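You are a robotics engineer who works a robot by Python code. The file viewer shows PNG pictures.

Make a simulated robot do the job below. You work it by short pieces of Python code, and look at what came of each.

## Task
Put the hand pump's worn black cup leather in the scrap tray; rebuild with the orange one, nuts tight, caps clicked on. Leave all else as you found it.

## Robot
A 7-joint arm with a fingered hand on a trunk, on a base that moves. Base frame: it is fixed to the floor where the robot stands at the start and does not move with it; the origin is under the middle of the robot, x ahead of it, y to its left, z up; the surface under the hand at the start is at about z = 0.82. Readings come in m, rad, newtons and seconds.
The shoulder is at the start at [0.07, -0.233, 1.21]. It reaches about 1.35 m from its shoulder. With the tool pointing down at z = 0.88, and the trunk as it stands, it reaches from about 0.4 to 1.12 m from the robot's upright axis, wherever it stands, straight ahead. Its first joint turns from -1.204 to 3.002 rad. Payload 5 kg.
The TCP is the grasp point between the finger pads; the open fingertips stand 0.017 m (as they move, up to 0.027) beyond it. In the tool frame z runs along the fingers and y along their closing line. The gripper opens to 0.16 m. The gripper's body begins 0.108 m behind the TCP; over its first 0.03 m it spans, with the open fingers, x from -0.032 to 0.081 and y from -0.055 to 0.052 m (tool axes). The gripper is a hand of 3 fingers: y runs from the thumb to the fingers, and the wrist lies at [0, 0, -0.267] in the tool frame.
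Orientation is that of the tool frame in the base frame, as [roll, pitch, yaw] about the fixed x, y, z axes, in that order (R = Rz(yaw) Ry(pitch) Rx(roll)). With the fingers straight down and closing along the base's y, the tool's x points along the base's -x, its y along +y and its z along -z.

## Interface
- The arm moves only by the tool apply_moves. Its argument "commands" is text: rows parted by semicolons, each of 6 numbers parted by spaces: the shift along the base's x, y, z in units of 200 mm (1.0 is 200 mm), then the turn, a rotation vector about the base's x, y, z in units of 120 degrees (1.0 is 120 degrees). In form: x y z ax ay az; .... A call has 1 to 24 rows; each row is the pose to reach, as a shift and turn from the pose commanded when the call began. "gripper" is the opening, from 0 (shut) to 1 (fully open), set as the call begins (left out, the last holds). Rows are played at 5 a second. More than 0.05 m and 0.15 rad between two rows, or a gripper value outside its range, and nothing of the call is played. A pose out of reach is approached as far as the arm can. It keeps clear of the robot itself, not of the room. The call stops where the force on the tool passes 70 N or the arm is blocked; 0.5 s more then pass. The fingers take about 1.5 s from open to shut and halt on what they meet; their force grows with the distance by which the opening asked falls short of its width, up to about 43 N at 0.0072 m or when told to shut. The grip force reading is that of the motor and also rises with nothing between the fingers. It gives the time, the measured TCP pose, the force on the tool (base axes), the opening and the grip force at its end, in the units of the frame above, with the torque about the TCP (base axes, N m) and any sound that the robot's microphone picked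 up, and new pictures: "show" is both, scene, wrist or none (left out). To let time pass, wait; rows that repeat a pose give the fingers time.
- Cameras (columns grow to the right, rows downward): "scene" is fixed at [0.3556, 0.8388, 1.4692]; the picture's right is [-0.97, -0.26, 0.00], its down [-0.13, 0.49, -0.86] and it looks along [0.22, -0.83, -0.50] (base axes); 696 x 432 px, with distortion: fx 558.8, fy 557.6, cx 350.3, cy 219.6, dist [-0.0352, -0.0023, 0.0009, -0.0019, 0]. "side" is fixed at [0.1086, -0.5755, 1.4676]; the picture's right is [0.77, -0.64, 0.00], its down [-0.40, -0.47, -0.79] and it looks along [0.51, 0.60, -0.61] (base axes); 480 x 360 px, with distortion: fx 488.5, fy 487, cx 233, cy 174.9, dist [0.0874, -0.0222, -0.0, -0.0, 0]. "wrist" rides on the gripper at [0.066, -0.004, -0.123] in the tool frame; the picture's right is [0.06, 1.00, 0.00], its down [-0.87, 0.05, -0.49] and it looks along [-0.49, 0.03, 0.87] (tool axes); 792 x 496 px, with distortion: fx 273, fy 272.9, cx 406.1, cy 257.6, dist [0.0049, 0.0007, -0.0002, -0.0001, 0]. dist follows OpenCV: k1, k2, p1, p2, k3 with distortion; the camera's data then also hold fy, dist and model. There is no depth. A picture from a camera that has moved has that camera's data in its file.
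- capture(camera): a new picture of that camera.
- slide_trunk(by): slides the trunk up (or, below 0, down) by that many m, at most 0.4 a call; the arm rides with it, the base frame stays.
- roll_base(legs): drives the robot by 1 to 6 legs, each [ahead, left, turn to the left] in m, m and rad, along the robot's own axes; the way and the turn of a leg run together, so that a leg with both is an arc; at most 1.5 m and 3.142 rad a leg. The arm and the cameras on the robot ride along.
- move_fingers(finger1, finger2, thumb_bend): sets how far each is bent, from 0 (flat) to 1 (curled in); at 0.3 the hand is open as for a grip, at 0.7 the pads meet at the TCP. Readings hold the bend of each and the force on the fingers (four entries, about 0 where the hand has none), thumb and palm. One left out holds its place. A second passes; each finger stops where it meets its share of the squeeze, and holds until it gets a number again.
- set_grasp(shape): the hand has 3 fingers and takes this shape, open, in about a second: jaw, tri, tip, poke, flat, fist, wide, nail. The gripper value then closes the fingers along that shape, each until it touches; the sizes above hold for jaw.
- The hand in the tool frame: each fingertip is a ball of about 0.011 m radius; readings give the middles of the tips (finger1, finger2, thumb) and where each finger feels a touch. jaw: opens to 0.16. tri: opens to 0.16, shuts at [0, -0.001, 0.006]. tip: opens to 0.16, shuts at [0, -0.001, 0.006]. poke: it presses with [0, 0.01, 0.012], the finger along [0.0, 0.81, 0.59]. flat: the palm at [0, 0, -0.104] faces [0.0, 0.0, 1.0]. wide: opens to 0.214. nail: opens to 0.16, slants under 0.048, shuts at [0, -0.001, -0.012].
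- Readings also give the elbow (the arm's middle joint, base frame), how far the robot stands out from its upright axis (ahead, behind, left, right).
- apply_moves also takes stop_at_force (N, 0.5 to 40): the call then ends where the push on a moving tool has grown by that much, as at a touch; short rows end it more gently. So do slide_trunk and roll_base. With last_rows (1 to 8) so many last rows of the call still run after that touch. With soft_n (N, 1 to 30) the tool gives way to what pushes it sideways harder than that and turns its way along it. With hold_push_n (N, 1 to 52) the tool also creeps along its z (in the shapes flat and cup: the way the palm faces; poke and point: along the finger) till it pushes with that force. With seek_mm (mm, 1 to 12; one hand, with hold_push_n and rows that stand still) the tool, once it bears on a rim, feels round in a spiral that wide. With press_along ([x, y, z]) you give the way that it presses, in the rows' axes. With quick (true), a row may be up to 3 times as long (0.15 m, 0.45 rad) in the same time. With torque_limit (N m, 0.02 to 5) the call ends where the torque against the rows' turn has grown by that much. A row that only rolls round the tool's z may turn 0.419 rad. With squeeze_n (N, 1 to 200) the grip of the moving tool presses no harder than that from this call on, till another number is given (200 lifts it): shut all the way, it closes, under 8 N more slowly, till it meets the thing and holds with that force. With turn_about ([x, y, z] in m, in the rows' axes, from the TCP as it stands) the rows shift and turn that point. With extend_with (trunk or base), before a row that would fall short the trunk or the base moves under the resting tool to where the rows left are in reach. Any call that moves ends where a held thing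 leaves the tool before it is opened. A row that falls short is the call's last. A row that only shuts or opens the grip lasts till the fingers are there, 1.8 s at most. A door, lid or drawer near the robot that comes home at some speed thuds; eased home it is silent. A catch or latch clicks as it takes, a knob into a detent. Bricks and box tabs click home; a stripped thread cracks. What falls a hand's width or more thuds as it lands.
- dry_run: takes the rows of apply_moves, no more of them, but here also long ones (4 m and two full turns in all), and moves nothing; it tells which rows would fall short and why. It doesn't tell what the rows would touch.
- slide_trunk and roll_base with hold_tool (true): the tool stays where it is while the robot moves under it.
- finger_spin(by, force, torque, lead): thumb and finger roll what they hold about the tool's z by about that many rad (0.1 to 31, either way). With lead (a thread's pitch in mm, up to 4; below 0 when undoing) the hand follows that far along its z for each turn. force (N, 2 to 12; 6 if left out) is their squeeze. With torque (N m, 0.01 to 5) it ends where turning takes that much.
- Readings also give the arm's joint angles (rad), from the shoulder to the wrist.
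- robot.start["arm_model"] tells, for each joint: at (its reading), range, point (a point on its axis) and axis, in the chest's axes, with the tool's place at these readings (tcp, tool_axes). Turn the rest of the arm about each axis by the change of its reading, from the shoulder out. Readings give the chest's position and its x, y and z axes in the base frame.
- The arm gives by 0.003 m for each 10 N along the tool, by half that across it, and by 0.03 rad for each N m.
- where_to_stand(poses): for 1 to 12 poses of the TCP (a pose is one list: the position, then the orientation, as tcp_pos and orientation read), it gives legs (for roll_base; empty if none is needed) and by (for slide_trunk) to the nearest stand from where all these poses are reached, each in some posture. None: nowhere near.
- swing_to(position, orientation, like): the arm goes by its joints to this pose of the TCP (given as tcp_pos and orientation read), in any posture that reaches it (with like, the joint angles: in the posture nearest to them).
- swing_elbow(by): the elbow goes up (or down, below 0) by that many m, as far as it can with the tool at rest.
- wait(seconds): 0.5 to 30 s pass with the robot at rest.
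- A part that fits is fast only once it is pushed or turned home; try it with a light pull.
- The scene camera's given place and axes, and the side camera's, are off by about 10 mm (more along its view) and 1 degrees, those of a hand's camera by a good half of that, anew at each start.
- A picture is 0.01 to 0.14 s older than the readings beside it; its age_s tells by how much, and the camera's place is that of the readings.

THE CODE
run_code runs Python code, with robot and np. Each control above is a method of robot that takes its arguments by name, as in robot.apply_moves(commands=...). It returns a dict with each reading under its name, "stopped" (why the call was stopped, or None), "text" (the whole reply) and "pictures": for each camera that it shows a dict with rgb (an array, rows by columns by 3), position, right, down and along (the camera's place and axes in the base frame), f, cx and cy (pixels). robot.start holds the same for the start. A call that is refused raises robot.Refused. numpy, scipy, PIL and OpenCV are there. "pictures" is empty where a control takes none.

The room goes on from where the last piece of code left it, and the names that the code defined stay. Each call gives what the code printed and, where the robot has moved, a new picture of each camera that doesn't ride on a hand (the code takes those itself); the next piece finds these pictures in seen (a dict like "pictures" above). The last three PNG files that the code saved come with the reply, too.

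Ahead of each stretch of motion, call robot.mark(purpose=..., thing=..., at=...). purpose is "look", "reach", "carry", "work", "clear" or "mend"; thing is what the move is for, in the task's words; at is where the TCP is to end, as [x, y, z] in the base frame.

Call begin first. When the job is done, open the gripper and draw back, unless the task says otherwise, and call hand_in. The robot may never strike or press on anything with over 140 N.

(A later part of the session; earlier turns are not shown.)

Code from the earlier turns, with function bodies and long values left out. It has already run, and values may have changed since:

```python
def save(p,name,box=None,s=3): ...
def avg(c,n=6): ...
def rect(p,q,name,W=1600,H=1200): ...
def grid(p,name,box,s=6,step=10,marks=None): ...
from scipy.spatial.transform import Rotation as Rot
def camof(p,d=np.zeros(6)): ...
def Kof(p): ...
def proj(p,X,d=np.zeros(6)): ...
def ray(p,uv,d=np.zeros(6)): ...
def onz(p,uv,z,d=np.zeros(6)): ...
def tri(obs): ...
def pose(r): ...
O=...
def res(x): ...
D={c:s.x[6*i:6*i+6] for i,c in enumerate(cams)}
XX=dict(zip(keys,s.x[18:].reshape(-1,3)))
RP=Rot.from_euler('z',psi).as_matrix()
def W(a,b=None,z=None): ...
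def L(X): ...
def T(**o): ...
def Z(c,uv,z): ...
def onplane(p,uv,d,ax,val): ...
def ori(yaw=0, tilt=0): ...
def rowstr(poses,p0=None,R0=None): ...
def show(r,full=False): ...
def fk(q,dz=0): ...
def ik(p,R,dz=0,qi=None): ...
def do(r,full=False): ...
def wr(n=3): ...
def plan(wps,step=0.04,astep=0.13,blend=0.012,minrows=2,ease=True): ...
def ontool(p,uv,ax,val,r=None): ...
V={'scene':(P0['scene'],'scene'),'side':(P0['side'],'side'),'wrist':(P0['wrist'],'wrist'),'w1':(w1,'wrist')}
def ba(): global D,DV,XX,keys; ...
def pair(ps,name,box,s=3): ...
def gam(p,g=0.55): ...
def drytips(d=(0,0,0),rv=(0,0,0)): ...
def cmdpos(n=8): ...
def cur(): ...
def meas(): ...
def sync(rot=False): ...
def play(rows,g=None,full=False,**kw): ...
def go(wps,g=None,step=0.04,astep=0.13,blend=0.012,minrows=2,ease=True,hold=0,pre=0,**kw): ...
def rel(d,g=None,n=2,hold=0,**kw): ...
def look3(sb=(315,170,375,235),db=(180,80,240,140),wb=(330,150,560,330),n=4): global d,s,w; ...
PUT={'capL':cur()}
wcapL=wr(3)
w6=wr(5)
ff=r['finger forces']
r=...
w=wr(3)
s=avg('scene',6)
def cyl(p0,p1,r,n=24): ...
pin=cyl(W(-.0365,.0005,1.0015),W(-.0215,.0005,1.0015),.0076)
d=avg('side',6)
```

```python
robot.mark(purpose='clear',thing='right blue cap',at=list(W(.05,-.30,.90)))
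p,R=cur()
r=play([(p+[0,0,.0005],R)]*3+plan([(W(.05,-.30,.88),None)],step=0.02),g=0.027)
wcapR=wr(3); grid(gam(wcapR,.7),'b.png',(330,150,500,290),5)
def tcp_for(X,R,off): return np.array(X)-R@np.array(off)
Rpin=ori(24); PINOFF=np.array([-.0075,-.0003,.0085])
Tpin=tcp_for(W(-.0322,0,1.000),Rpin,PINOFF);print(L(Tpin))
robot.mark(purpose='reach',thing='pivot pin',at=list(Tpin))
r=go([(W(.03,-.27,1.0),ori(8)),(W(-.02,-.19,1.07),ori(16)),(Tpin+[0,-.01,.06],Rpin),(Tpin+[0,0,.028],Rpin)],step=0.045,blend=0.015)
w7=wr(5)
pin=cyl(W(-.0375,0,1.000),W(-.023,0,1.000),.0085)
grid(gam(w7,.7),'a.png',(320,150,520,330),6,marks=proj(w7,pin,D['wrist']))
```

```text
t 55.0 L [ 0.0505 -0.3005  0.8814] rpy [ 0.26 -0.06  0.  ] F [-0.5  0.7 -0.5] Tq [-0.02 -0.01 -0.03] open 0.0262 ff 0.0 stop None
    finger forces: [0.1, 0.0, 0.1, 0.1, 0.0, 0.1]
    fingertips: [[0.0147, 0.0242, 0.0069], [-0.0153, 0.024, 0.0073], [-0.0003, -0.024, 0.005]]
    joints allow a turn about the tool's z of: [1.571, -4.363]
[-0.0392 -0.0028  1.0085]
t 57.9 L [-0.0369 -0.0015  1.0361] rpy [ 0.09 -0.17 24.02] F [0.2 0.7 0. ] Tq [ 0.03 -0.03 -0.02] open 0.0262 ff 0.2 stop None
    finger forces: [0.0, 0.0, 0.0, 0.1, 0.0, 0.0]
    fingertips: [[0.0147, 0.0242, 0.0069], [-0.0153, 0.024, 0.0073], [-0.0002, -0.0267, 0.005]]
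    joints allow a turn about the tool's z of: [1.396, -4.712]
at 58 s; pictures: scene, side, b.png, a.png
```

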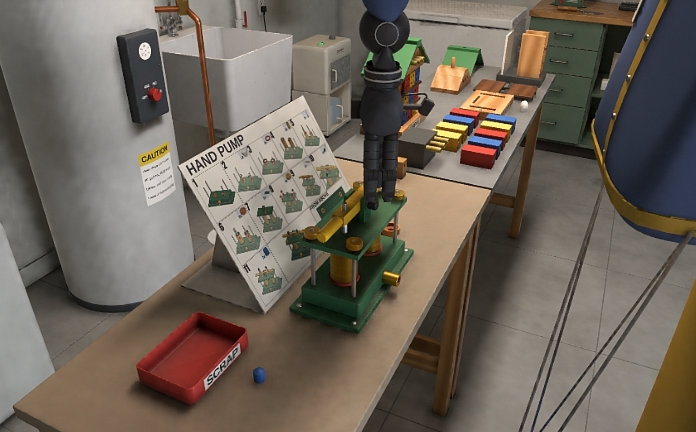

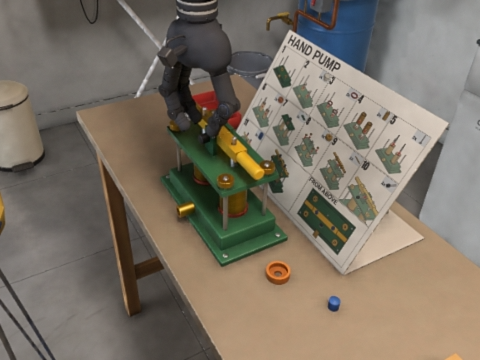

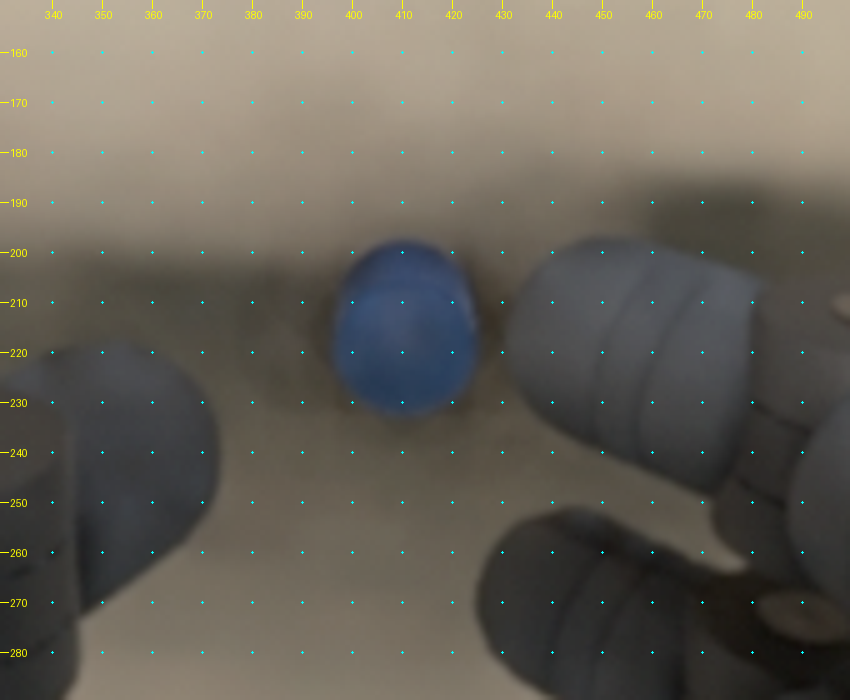

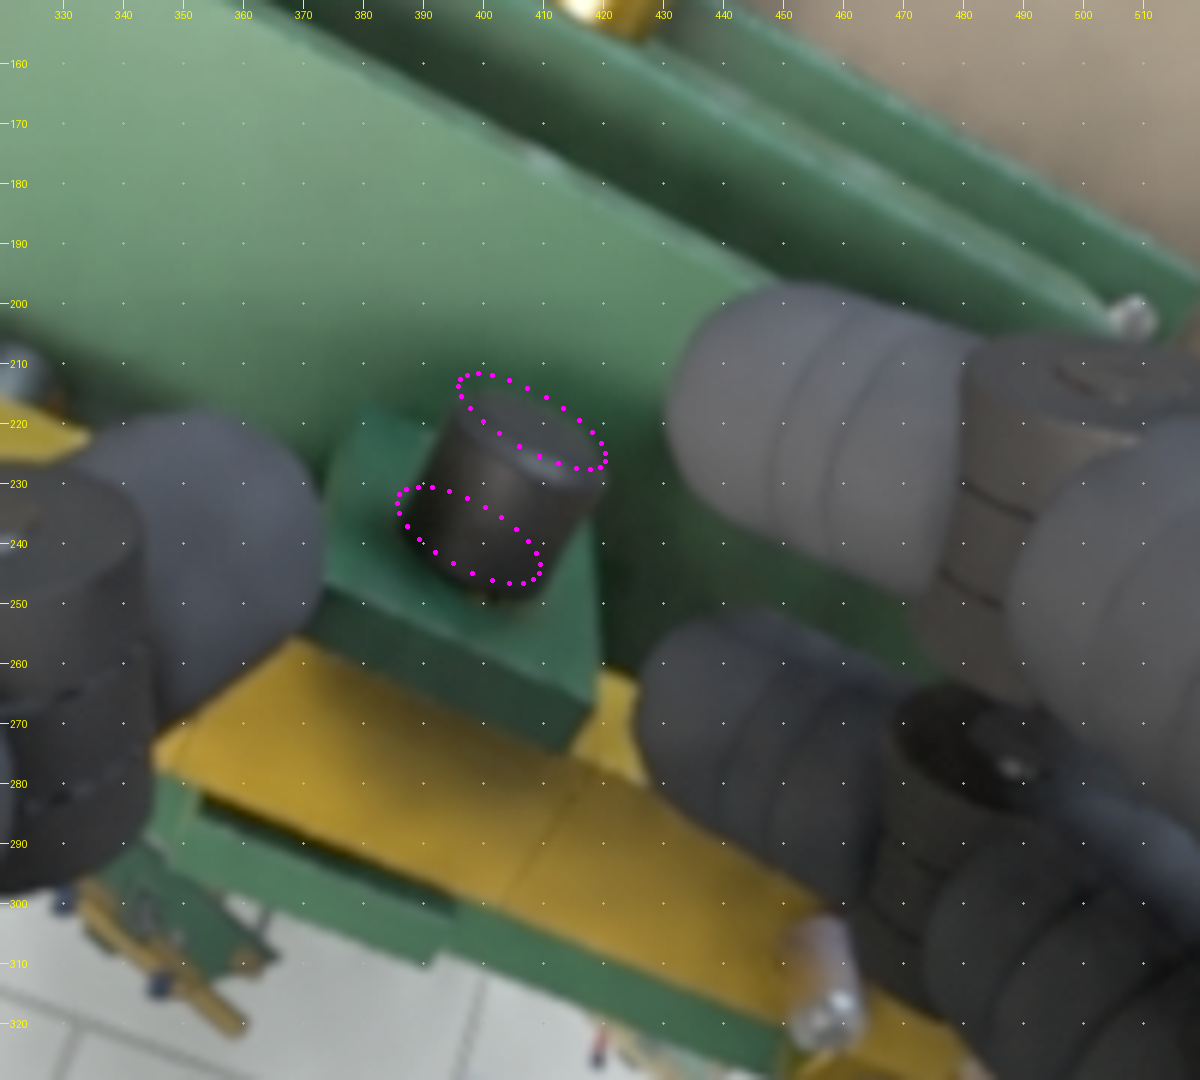

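```python
for nm,p,(t,R) in [('w7',w7,cur()),('capR',wcapR,(W(.05,-.3,.88),ori())),('capL',wcapL,(W(.03,.3,.88),ori())),('w6',w6,(W(0,-.056,1.062),ori())),('w7m',w7,meas())]:
    c,Rc=camof(p);print(nm,(c-t)@R,Rot.from_matrix(R.T@Rc).as_rotvec())
r=do(robot.wait(seconds=0.5))
p=robot.capture(camera='wrist')['pictures']['wrist'];print(p['position'],w7['position'])
```

```text
w7 [ 0.0639 -0.0028 -0.1249] [-0.4152 -0.3872  1.4758]
capR [ 0.0666 -0.0034 -0.1242] [-0.4171 -0.3829  1.4727]
capL [ 0.0647 -0.0042 -0.1232] [-0.4161 -0.3836  1.4714]
w6 [ 0.0667 -0.0035 -0.1237] [-0.4149 -0.383   1.4722]
w7m [ 0.0661 -0.0028 -0.1255] [-0.4117 -0.386   1.4762]
t 58.4 L [-0.0366 -0.0014  1.0357] rpy [ 0.09 -0.29 24.02] F [ 0.2 -0.6  0.3] Tq [ 0.01 -0.02  0.02] open 0.0262 ff 0.0 stop None
    mean force: [-0.22, -0.04, -0.38]
    finger forces: [0.0, 0.0, 0.0, 0.1, 0.0, 0.0]
    fingertips: [[0.0147, 0.0242, 0.0069], [-0.0153, 0.024, 0.0073], [-0.0002, -0.0267, 0.005]]
[ 0.4559 -0.0259  1.1609] [ 0.4557 -0.0258  1.1614]
at 58 s; pictures: scene, side
```

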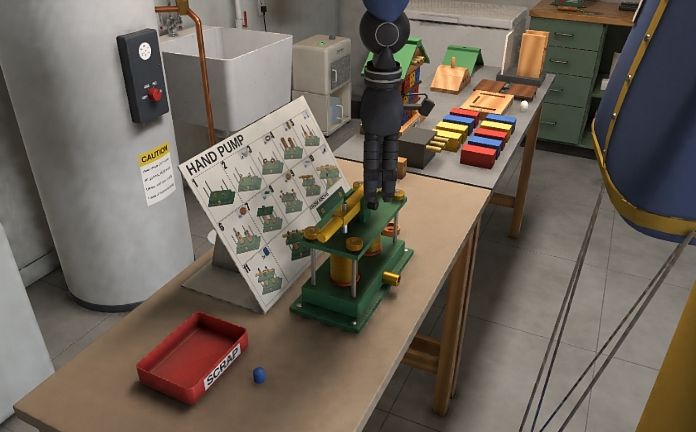

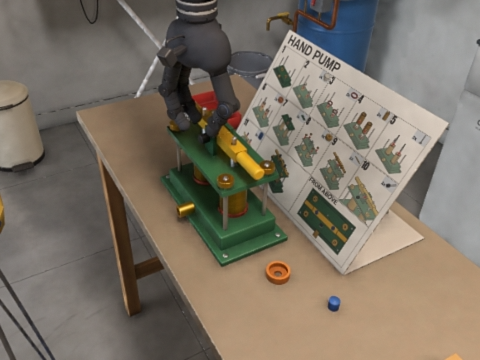

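```python
CAMT=np.array([0.0662,-0.0035,-0.1238]);CAMR=Rot.from_rotvec([-0.4110,-0.3870,1.4725]).as_matrix()
def atpose(p,t,R):
    p=dict(p);p['position']=t+R@CAMT;M=R@CAMR;p['right'],p['down'],p['along']=M.T;return p
w7c=atpose(w7,*cur())
pts=np.array([XX[k] for k in ['NL','FL','NR','FR','scNL','scNR','plNL','plNR','bNR','bNL']])
print(proj(w7,pts,D['wrist']).round(1));print(proj(w7c,pts,D['wrist']).round(1))
grid(gam(w7,.7),'a.png',(180,30,400,250),6,marks=proj(w7c,pts,D['wrist']))
grid(gam(w7,.7),'b.png',(380,150,600,370),6,marks=proj(w7c,np.r_[pts,pin],D['wrist']))
```

```text
[[526.  265.5]
 [466.6 333.9]
 [261.2 132.7]
 [236.  241.2]
 [508.8 200.9]
 [303.7  86.2]
 [547.6 249.6]
 [252.6  92.3]
 [297.7  66. ]
 [521.3 195.2]]
[[527.1 270.2]
 [467.3 337.8]
 [263.6 137.8]
 [237.6 245. ]
 [509.8 204.3]
 [305.7  89.6]
 [548.7 254.3]
 [255.2  97.5]
 [299.8  69.6]
 [522.3 198.6]]
at 58 s; pictures: a.png, b.png
```

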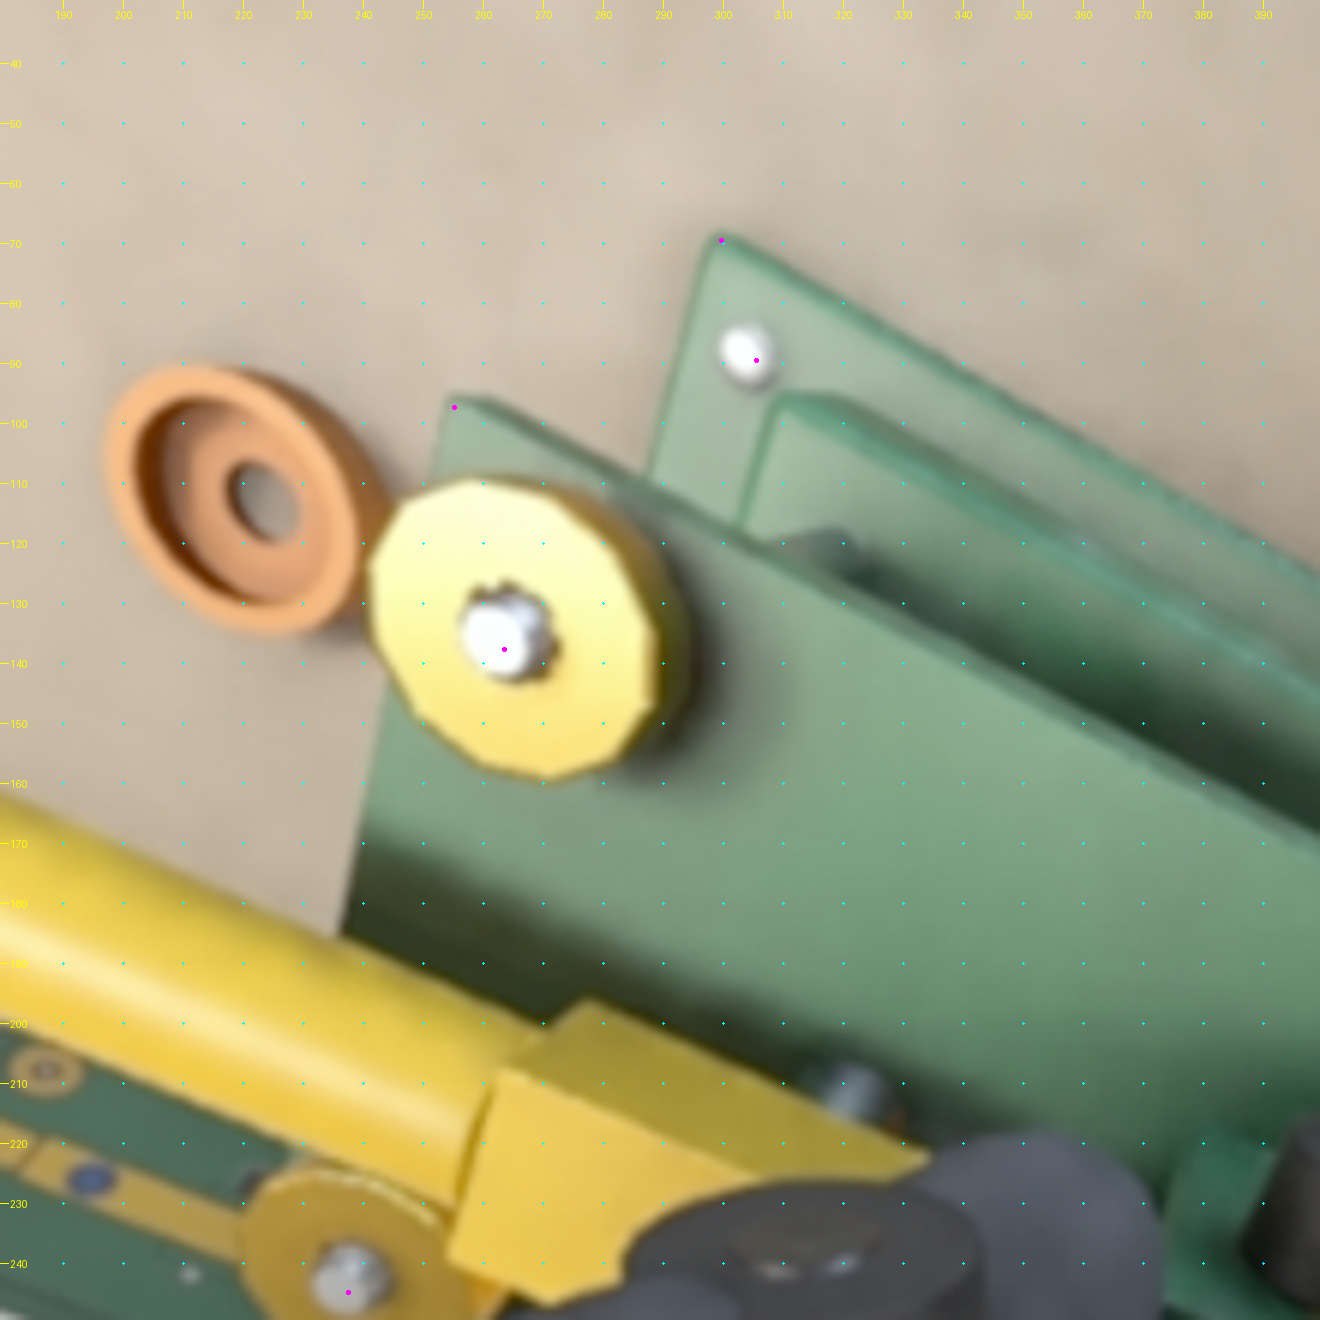

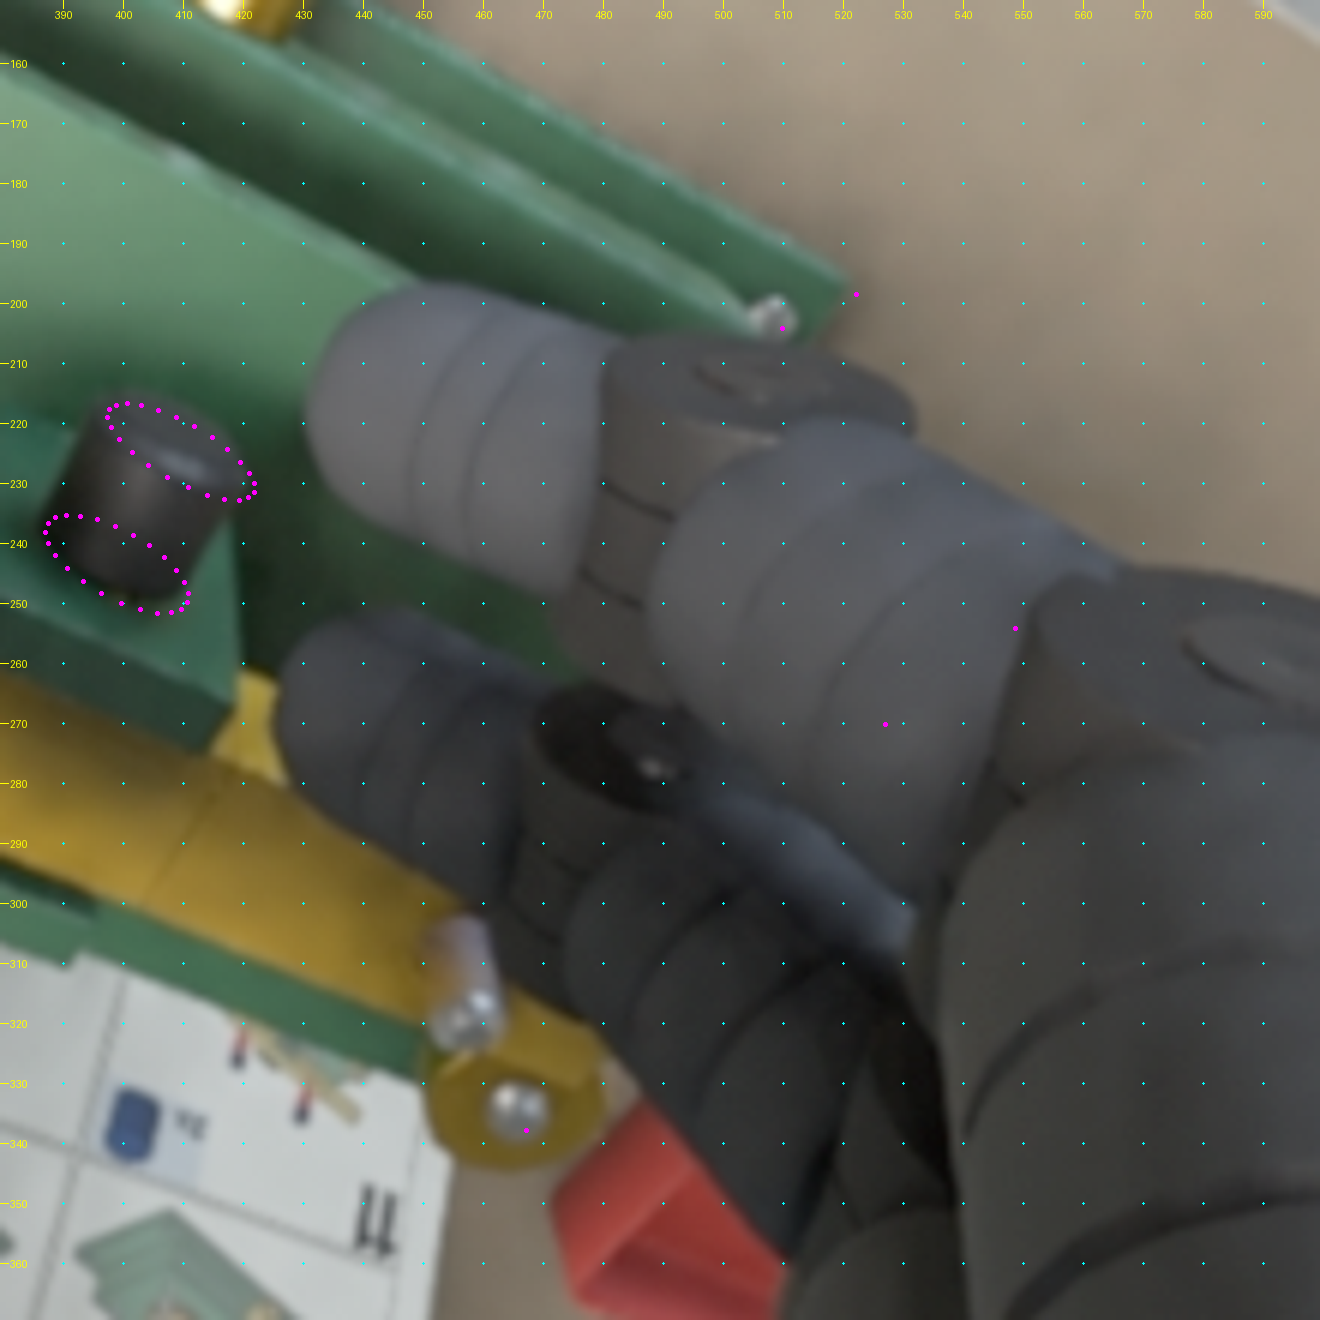

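```python
VIEWS={'w6':(w6,W(0,-.056,1.062),ori()),'w7':(w7,)+cur()}
r=go([(Tpin,Rpin)],step=0.008,stop_at_force=4)
w8=wr(4)
if not r['stopped']:
    r=rel([0,0,0],g=0.003,n=1,hold=6,squeeze_n=10)
w9=wr(4); pair([gam(w8,.6),gam(w9,.6)],'a.png',(330,190,490,330),5)
```

```text
t 60.2 L [-0.0391 -0.0026  1.0082] rpy [ 0.09 -0.17 24.02] F [ 0.1 -0.6  0. ] Tq [0.   0.   0.02] open 0.0262 ff 0.2 stop None
    finger forces: [0.0, 0.0, 0.1, 0.0, 0.0, 0.1]
    fingertips: [[0.0147, 0.0242, 0.0069], [-0.0153, 0.024, 0.0073], [-0.0002, -0.0267, 0.005]]
    joints allow a turn about the tool's z of: [1.396, -4.712]
t 62.4 L [-0.0389 -0.0027  1.0084] rpy [ 0.09 -0.29 24.02] F [0.5 1.4 0. ] Tq [ 0.01 -0.01  0.  ] open 0.0052 ff 10.6 stop None
    mean force: [0.09, 0.25, 0.26]
    finger forces: [0.0, 6.4, 0.0, 0.0, 6.1, 0.0]
    fingertips: [[0.0145, 0.0031, 0.0031], [-0.0157, 0.0192, 0.0071], [0.0, -0.012, 0.005]]
    touch: [-, [-0.0131, 0.0123, 0.0094], [-0.0041, -0.0037, 0.0083]]
    joints allow a turn about the tool's z of: [1.396, -4.712]
at 62 s; pictures: scene, side, a.png
```

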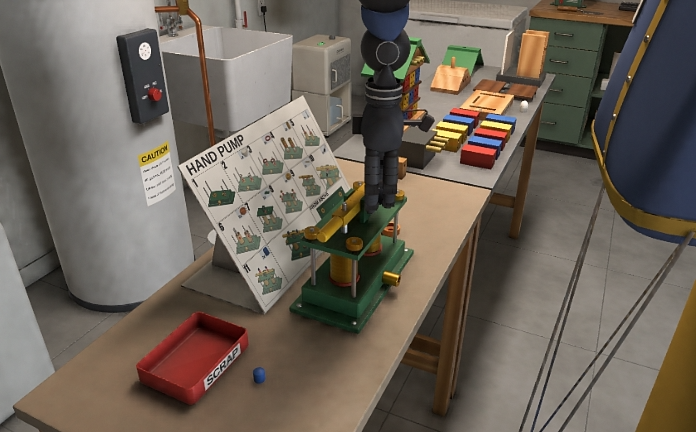

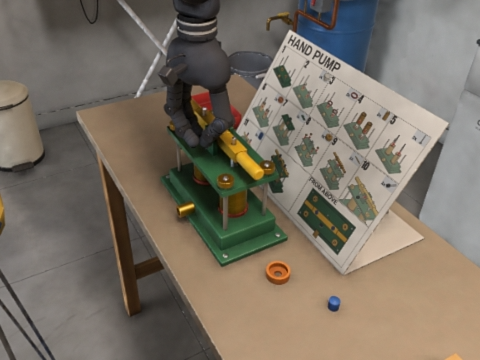

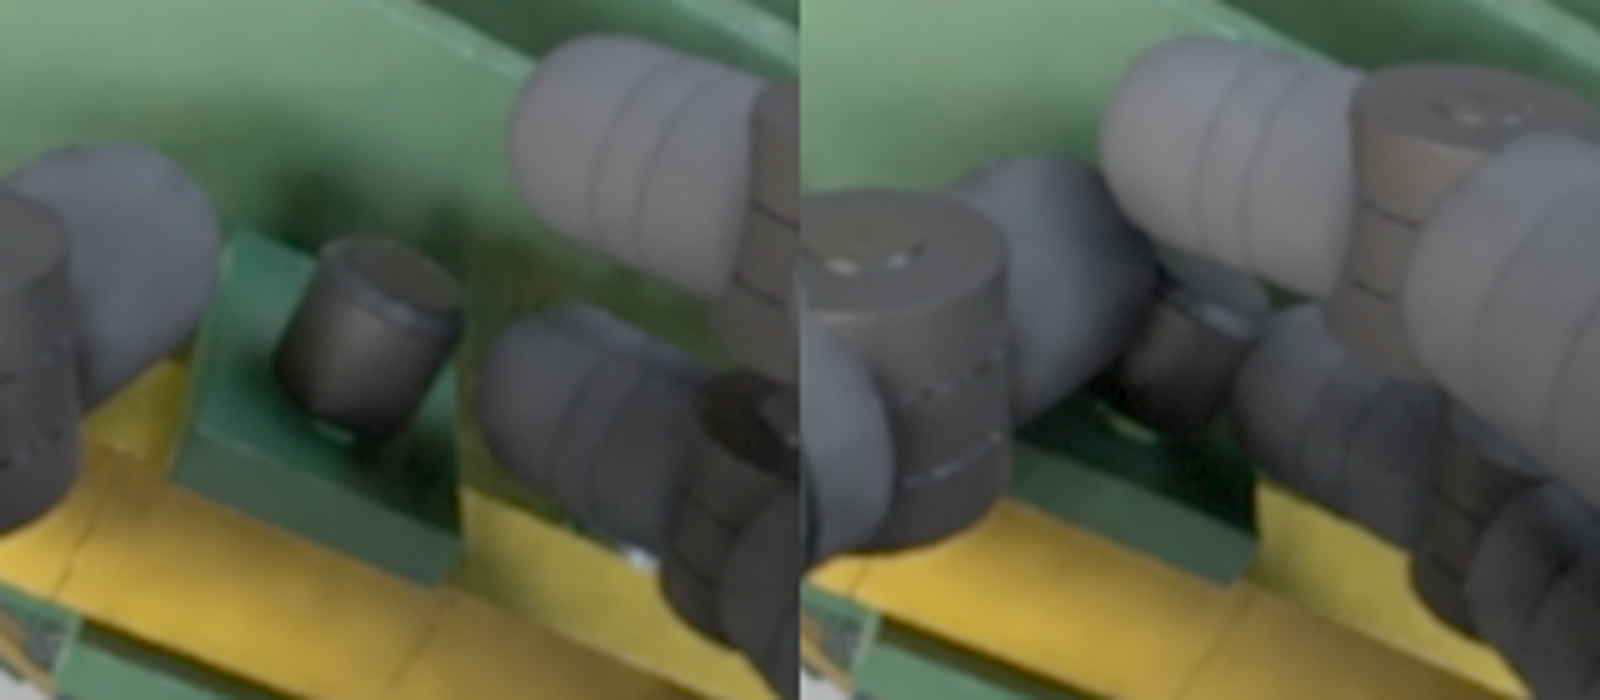

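```python
robot.mark(purpose='work',thing='pivot pin (draw out)',at=list(Tpin+RP@[-.055,0,0]))
r=rel([-.055,0,0],n=10,stop_at_force=6)
s=avg('scene',5);d=avg('side',5);w10=wr(5)
grid(gam(w10,.7),'a.png',(320,190,500,370),6)
grid(gam(s,.7),'b.png',(350,170,430,240),12)
grid(gam(d,.7),'c.png',(150,100,230,175),12)
```

```text
t 64.9 L [-0.093  -0.003   1.0083] rpy [ 0.09 -0.29 24.02] F [0.5 0.5 0. ] Tq [ 0.01  0.01 -0.01] open 0.0049 ff 10.2 stop None
    finger forces: [0.0, 6.2, 0.1, 0.0, 6.3, 0.0]
    fingertips: [[0.0145, 0.0031, 0.0031], [-0.0157, 0.0192, 0.0071], [0.0, -0.012, 0.005]]
    touch: [-, [-0.0116, 0.0122, 0.0082], [-0.0034, -0.0032, 0.0067]]
    joints allow a turn about the tool's z of: [1.222, -4.712]
at 65 s; pictures: scene, side, a.png, b.png, c.png
```

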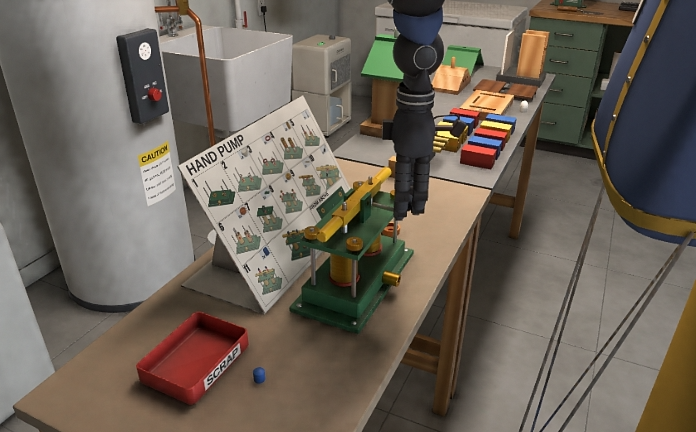

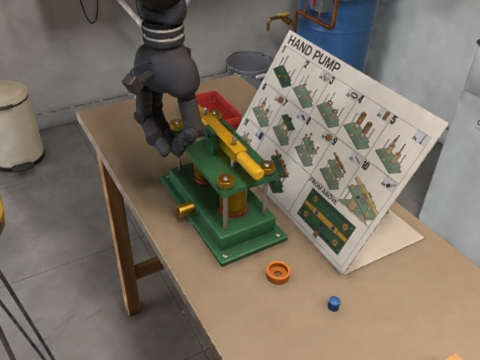

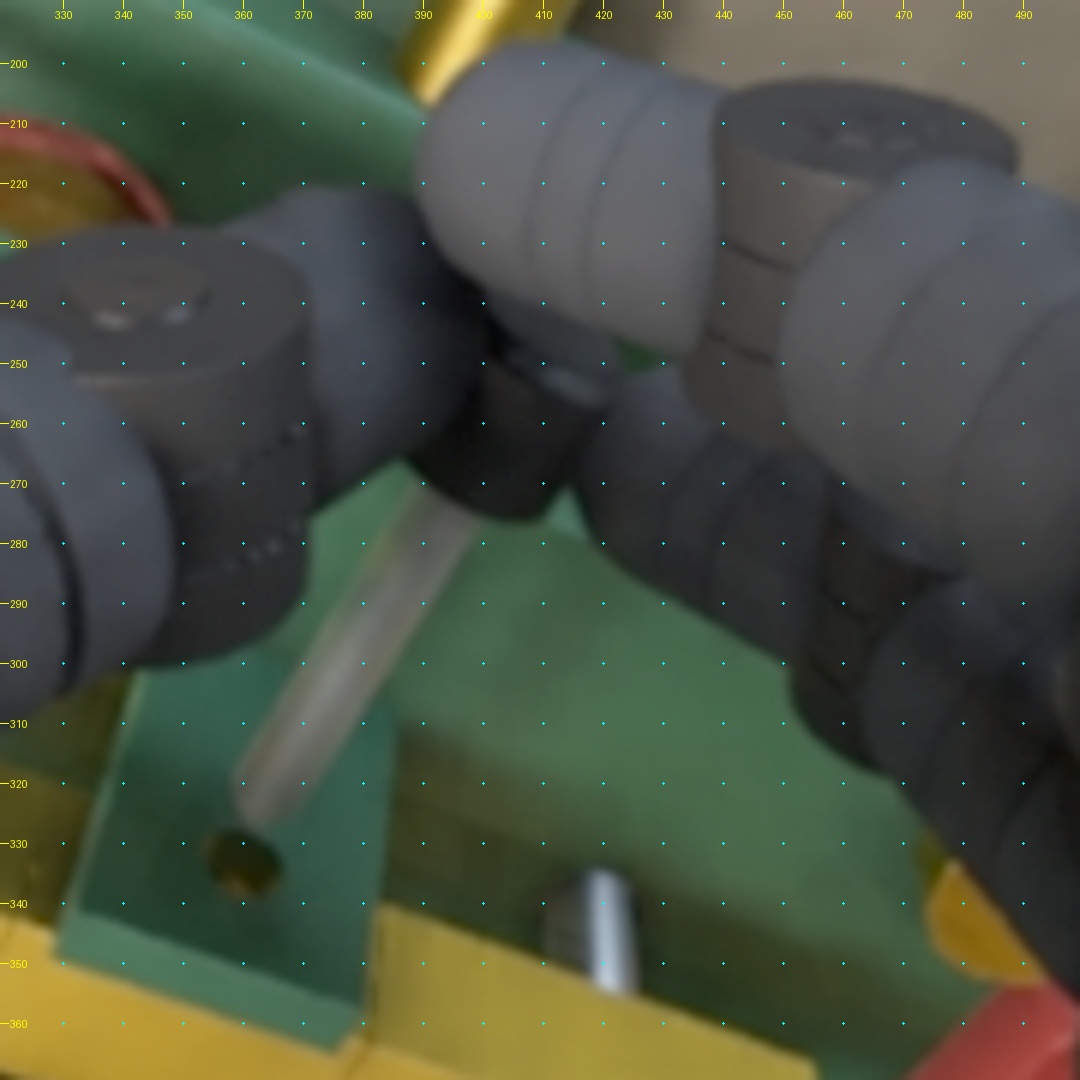

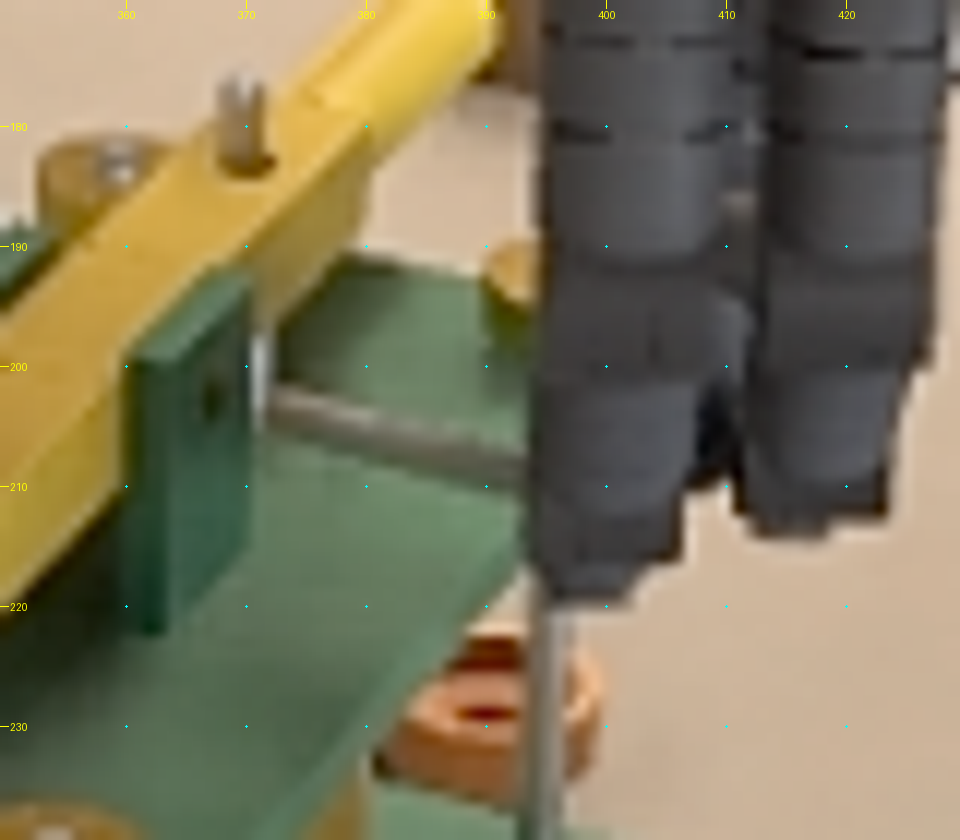

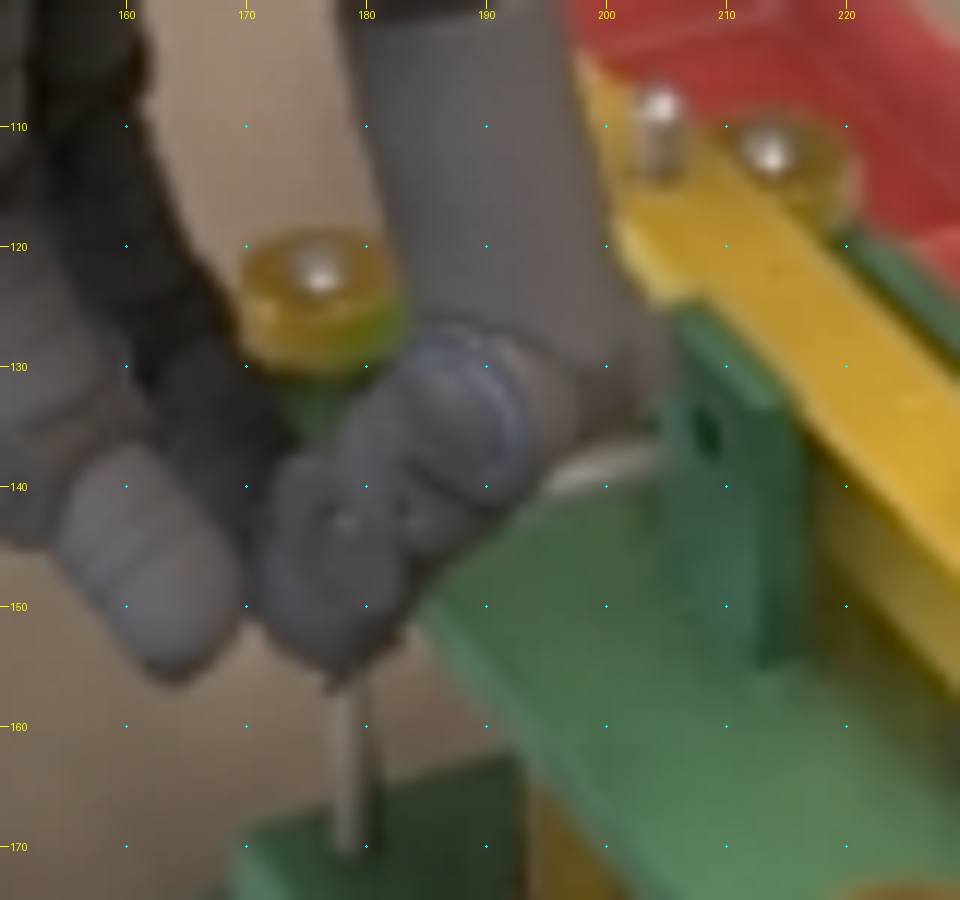

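```python
REF={'pin':(w10,s,d,cur())}; VIEWS['w10']=(w10,)+cur(); VIEWS['w8']=(w8,Tpin,Rpin)
def rb(deg,ax='y'): return RP@Rot.from_euler(ax,deg,degrees=True).as_matrix()@RP.T
Rlay=rb(6.5)@Rpin
Tlay=W(-.025,.425,.8445)
robot.mark(purpose='carry',thing='pivot pin',at=list(Tlay-[0,0,.005]))
r=go([(W(-.105,0.0,1.03),None),(W(-.105,.13,1.045),None),(W(-.04,.38,.98),Rlay),(Tlay+[0,0,.05],Rlay),(Tlay,Rlay)],step=0.04,blend=0.012)
if r['finger forces'][4]>2 and not r['stopped']:
    r=rel([0,0,-.007],n=7,stop_at_force=1.5)
w=wr(4); grid(gam(w,.7),'a.png',(320,190,500,370),6)
s=avg('scene',4);save(s,'c.png',(150,300,350,432),5)
```

```text
t 66.1 L [-0.1027  0.0522  1.0374] rpy [ 0.32 -0.29 24.02] F [ 0.5 -0.3 -0.3] Tq [0.08 0.01 0.01] open 0.0 ff 10.4 stop stopped in row 4: the held thing left the tool; the commanded pose is now the measured one
    finger forces: [0.0, 0.0, 0.0, 0.1, 0.0, 0.1]
    fingertips: [[0.0148, 0.0047, 0.0045], [-0.0148, 0.0082, 0.0044], [0.0003, -0.007, 0.0021]]
    joints allow a turn about the tool's z of: [1.047, -4.887]
    heard: thud
    stopped in row 4: the held thing left the tool; the commanded pose is now the measured one
    cmd [-0.105   0.0549  1.036 ]
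at 67 s; pictures: scene, side, a.png, c.png
```

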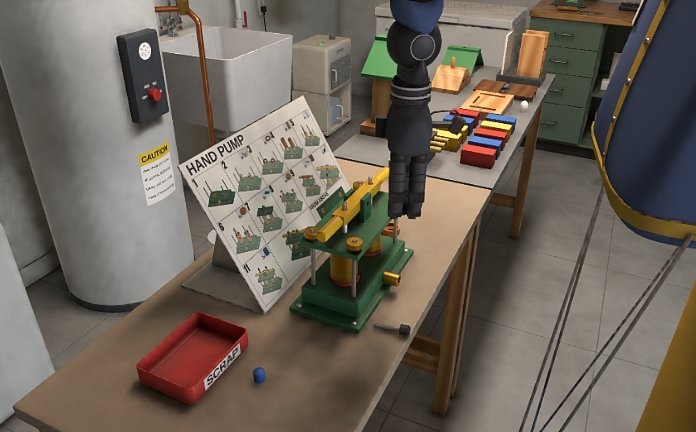

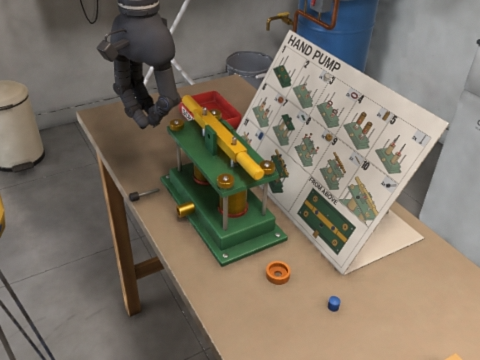

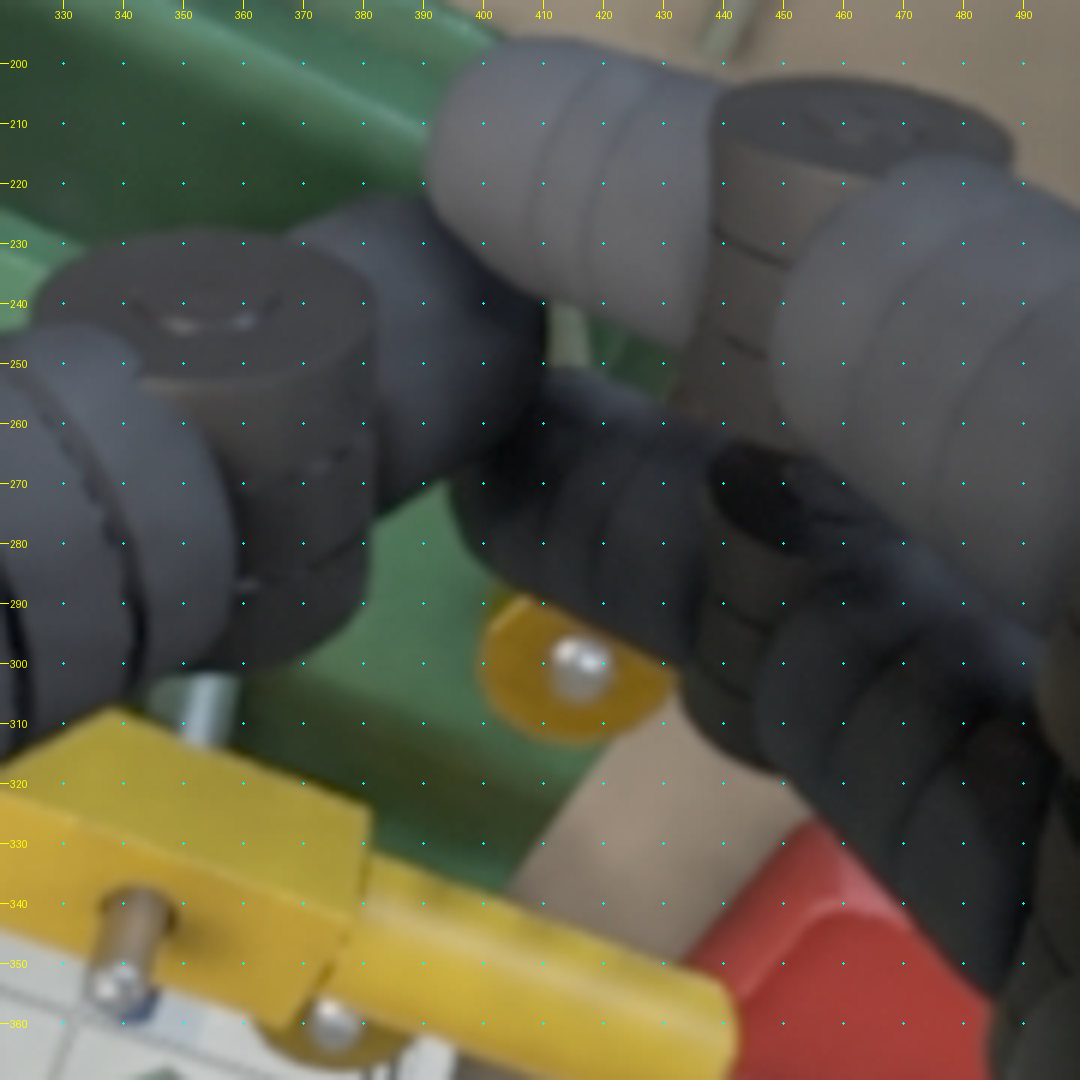

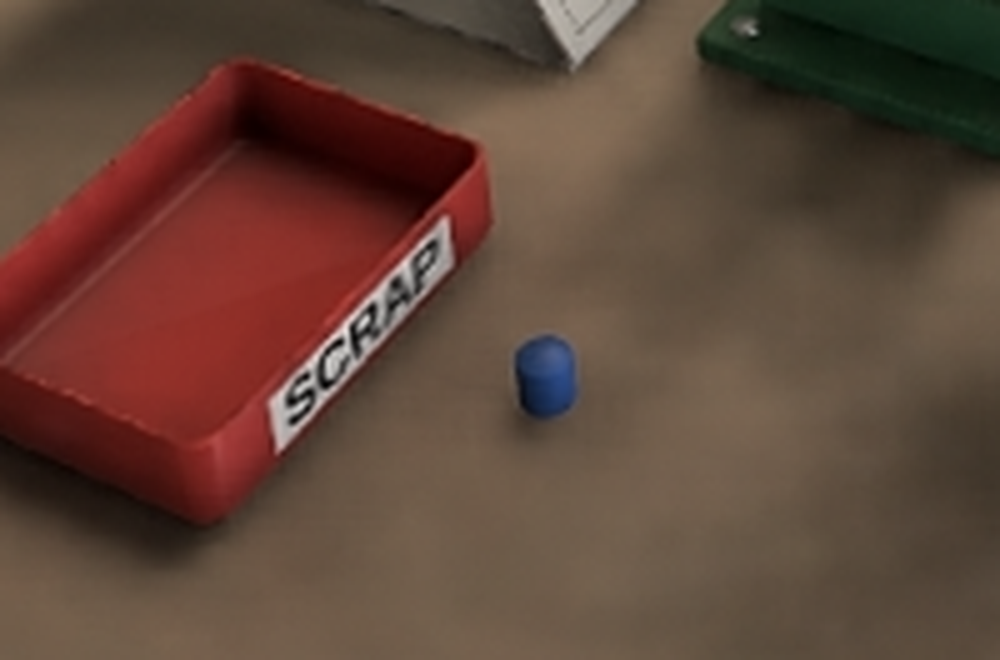

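```python
s_a=robot.capture(camera='scene')['pictures']['scene']
s=avg('scene',6);d=avg('side',6);w=wr(6);w11=w
grid(gam(s,.7),'b.png',(355,300,430,355),14)
grid(gam(d,.7),'c.png',(115,170,190,225),14)
grid(gam(atpose(w,*cur()),.7),'a.png',(380,80,540,240),7)
print(np.abs(s_a['rgb'][315:340,370:415].astype(int)-s['rgb'][315:340,370:415]).max())
```

```text
3
at 67 s; pictures: b.png, c.png, a.png
```

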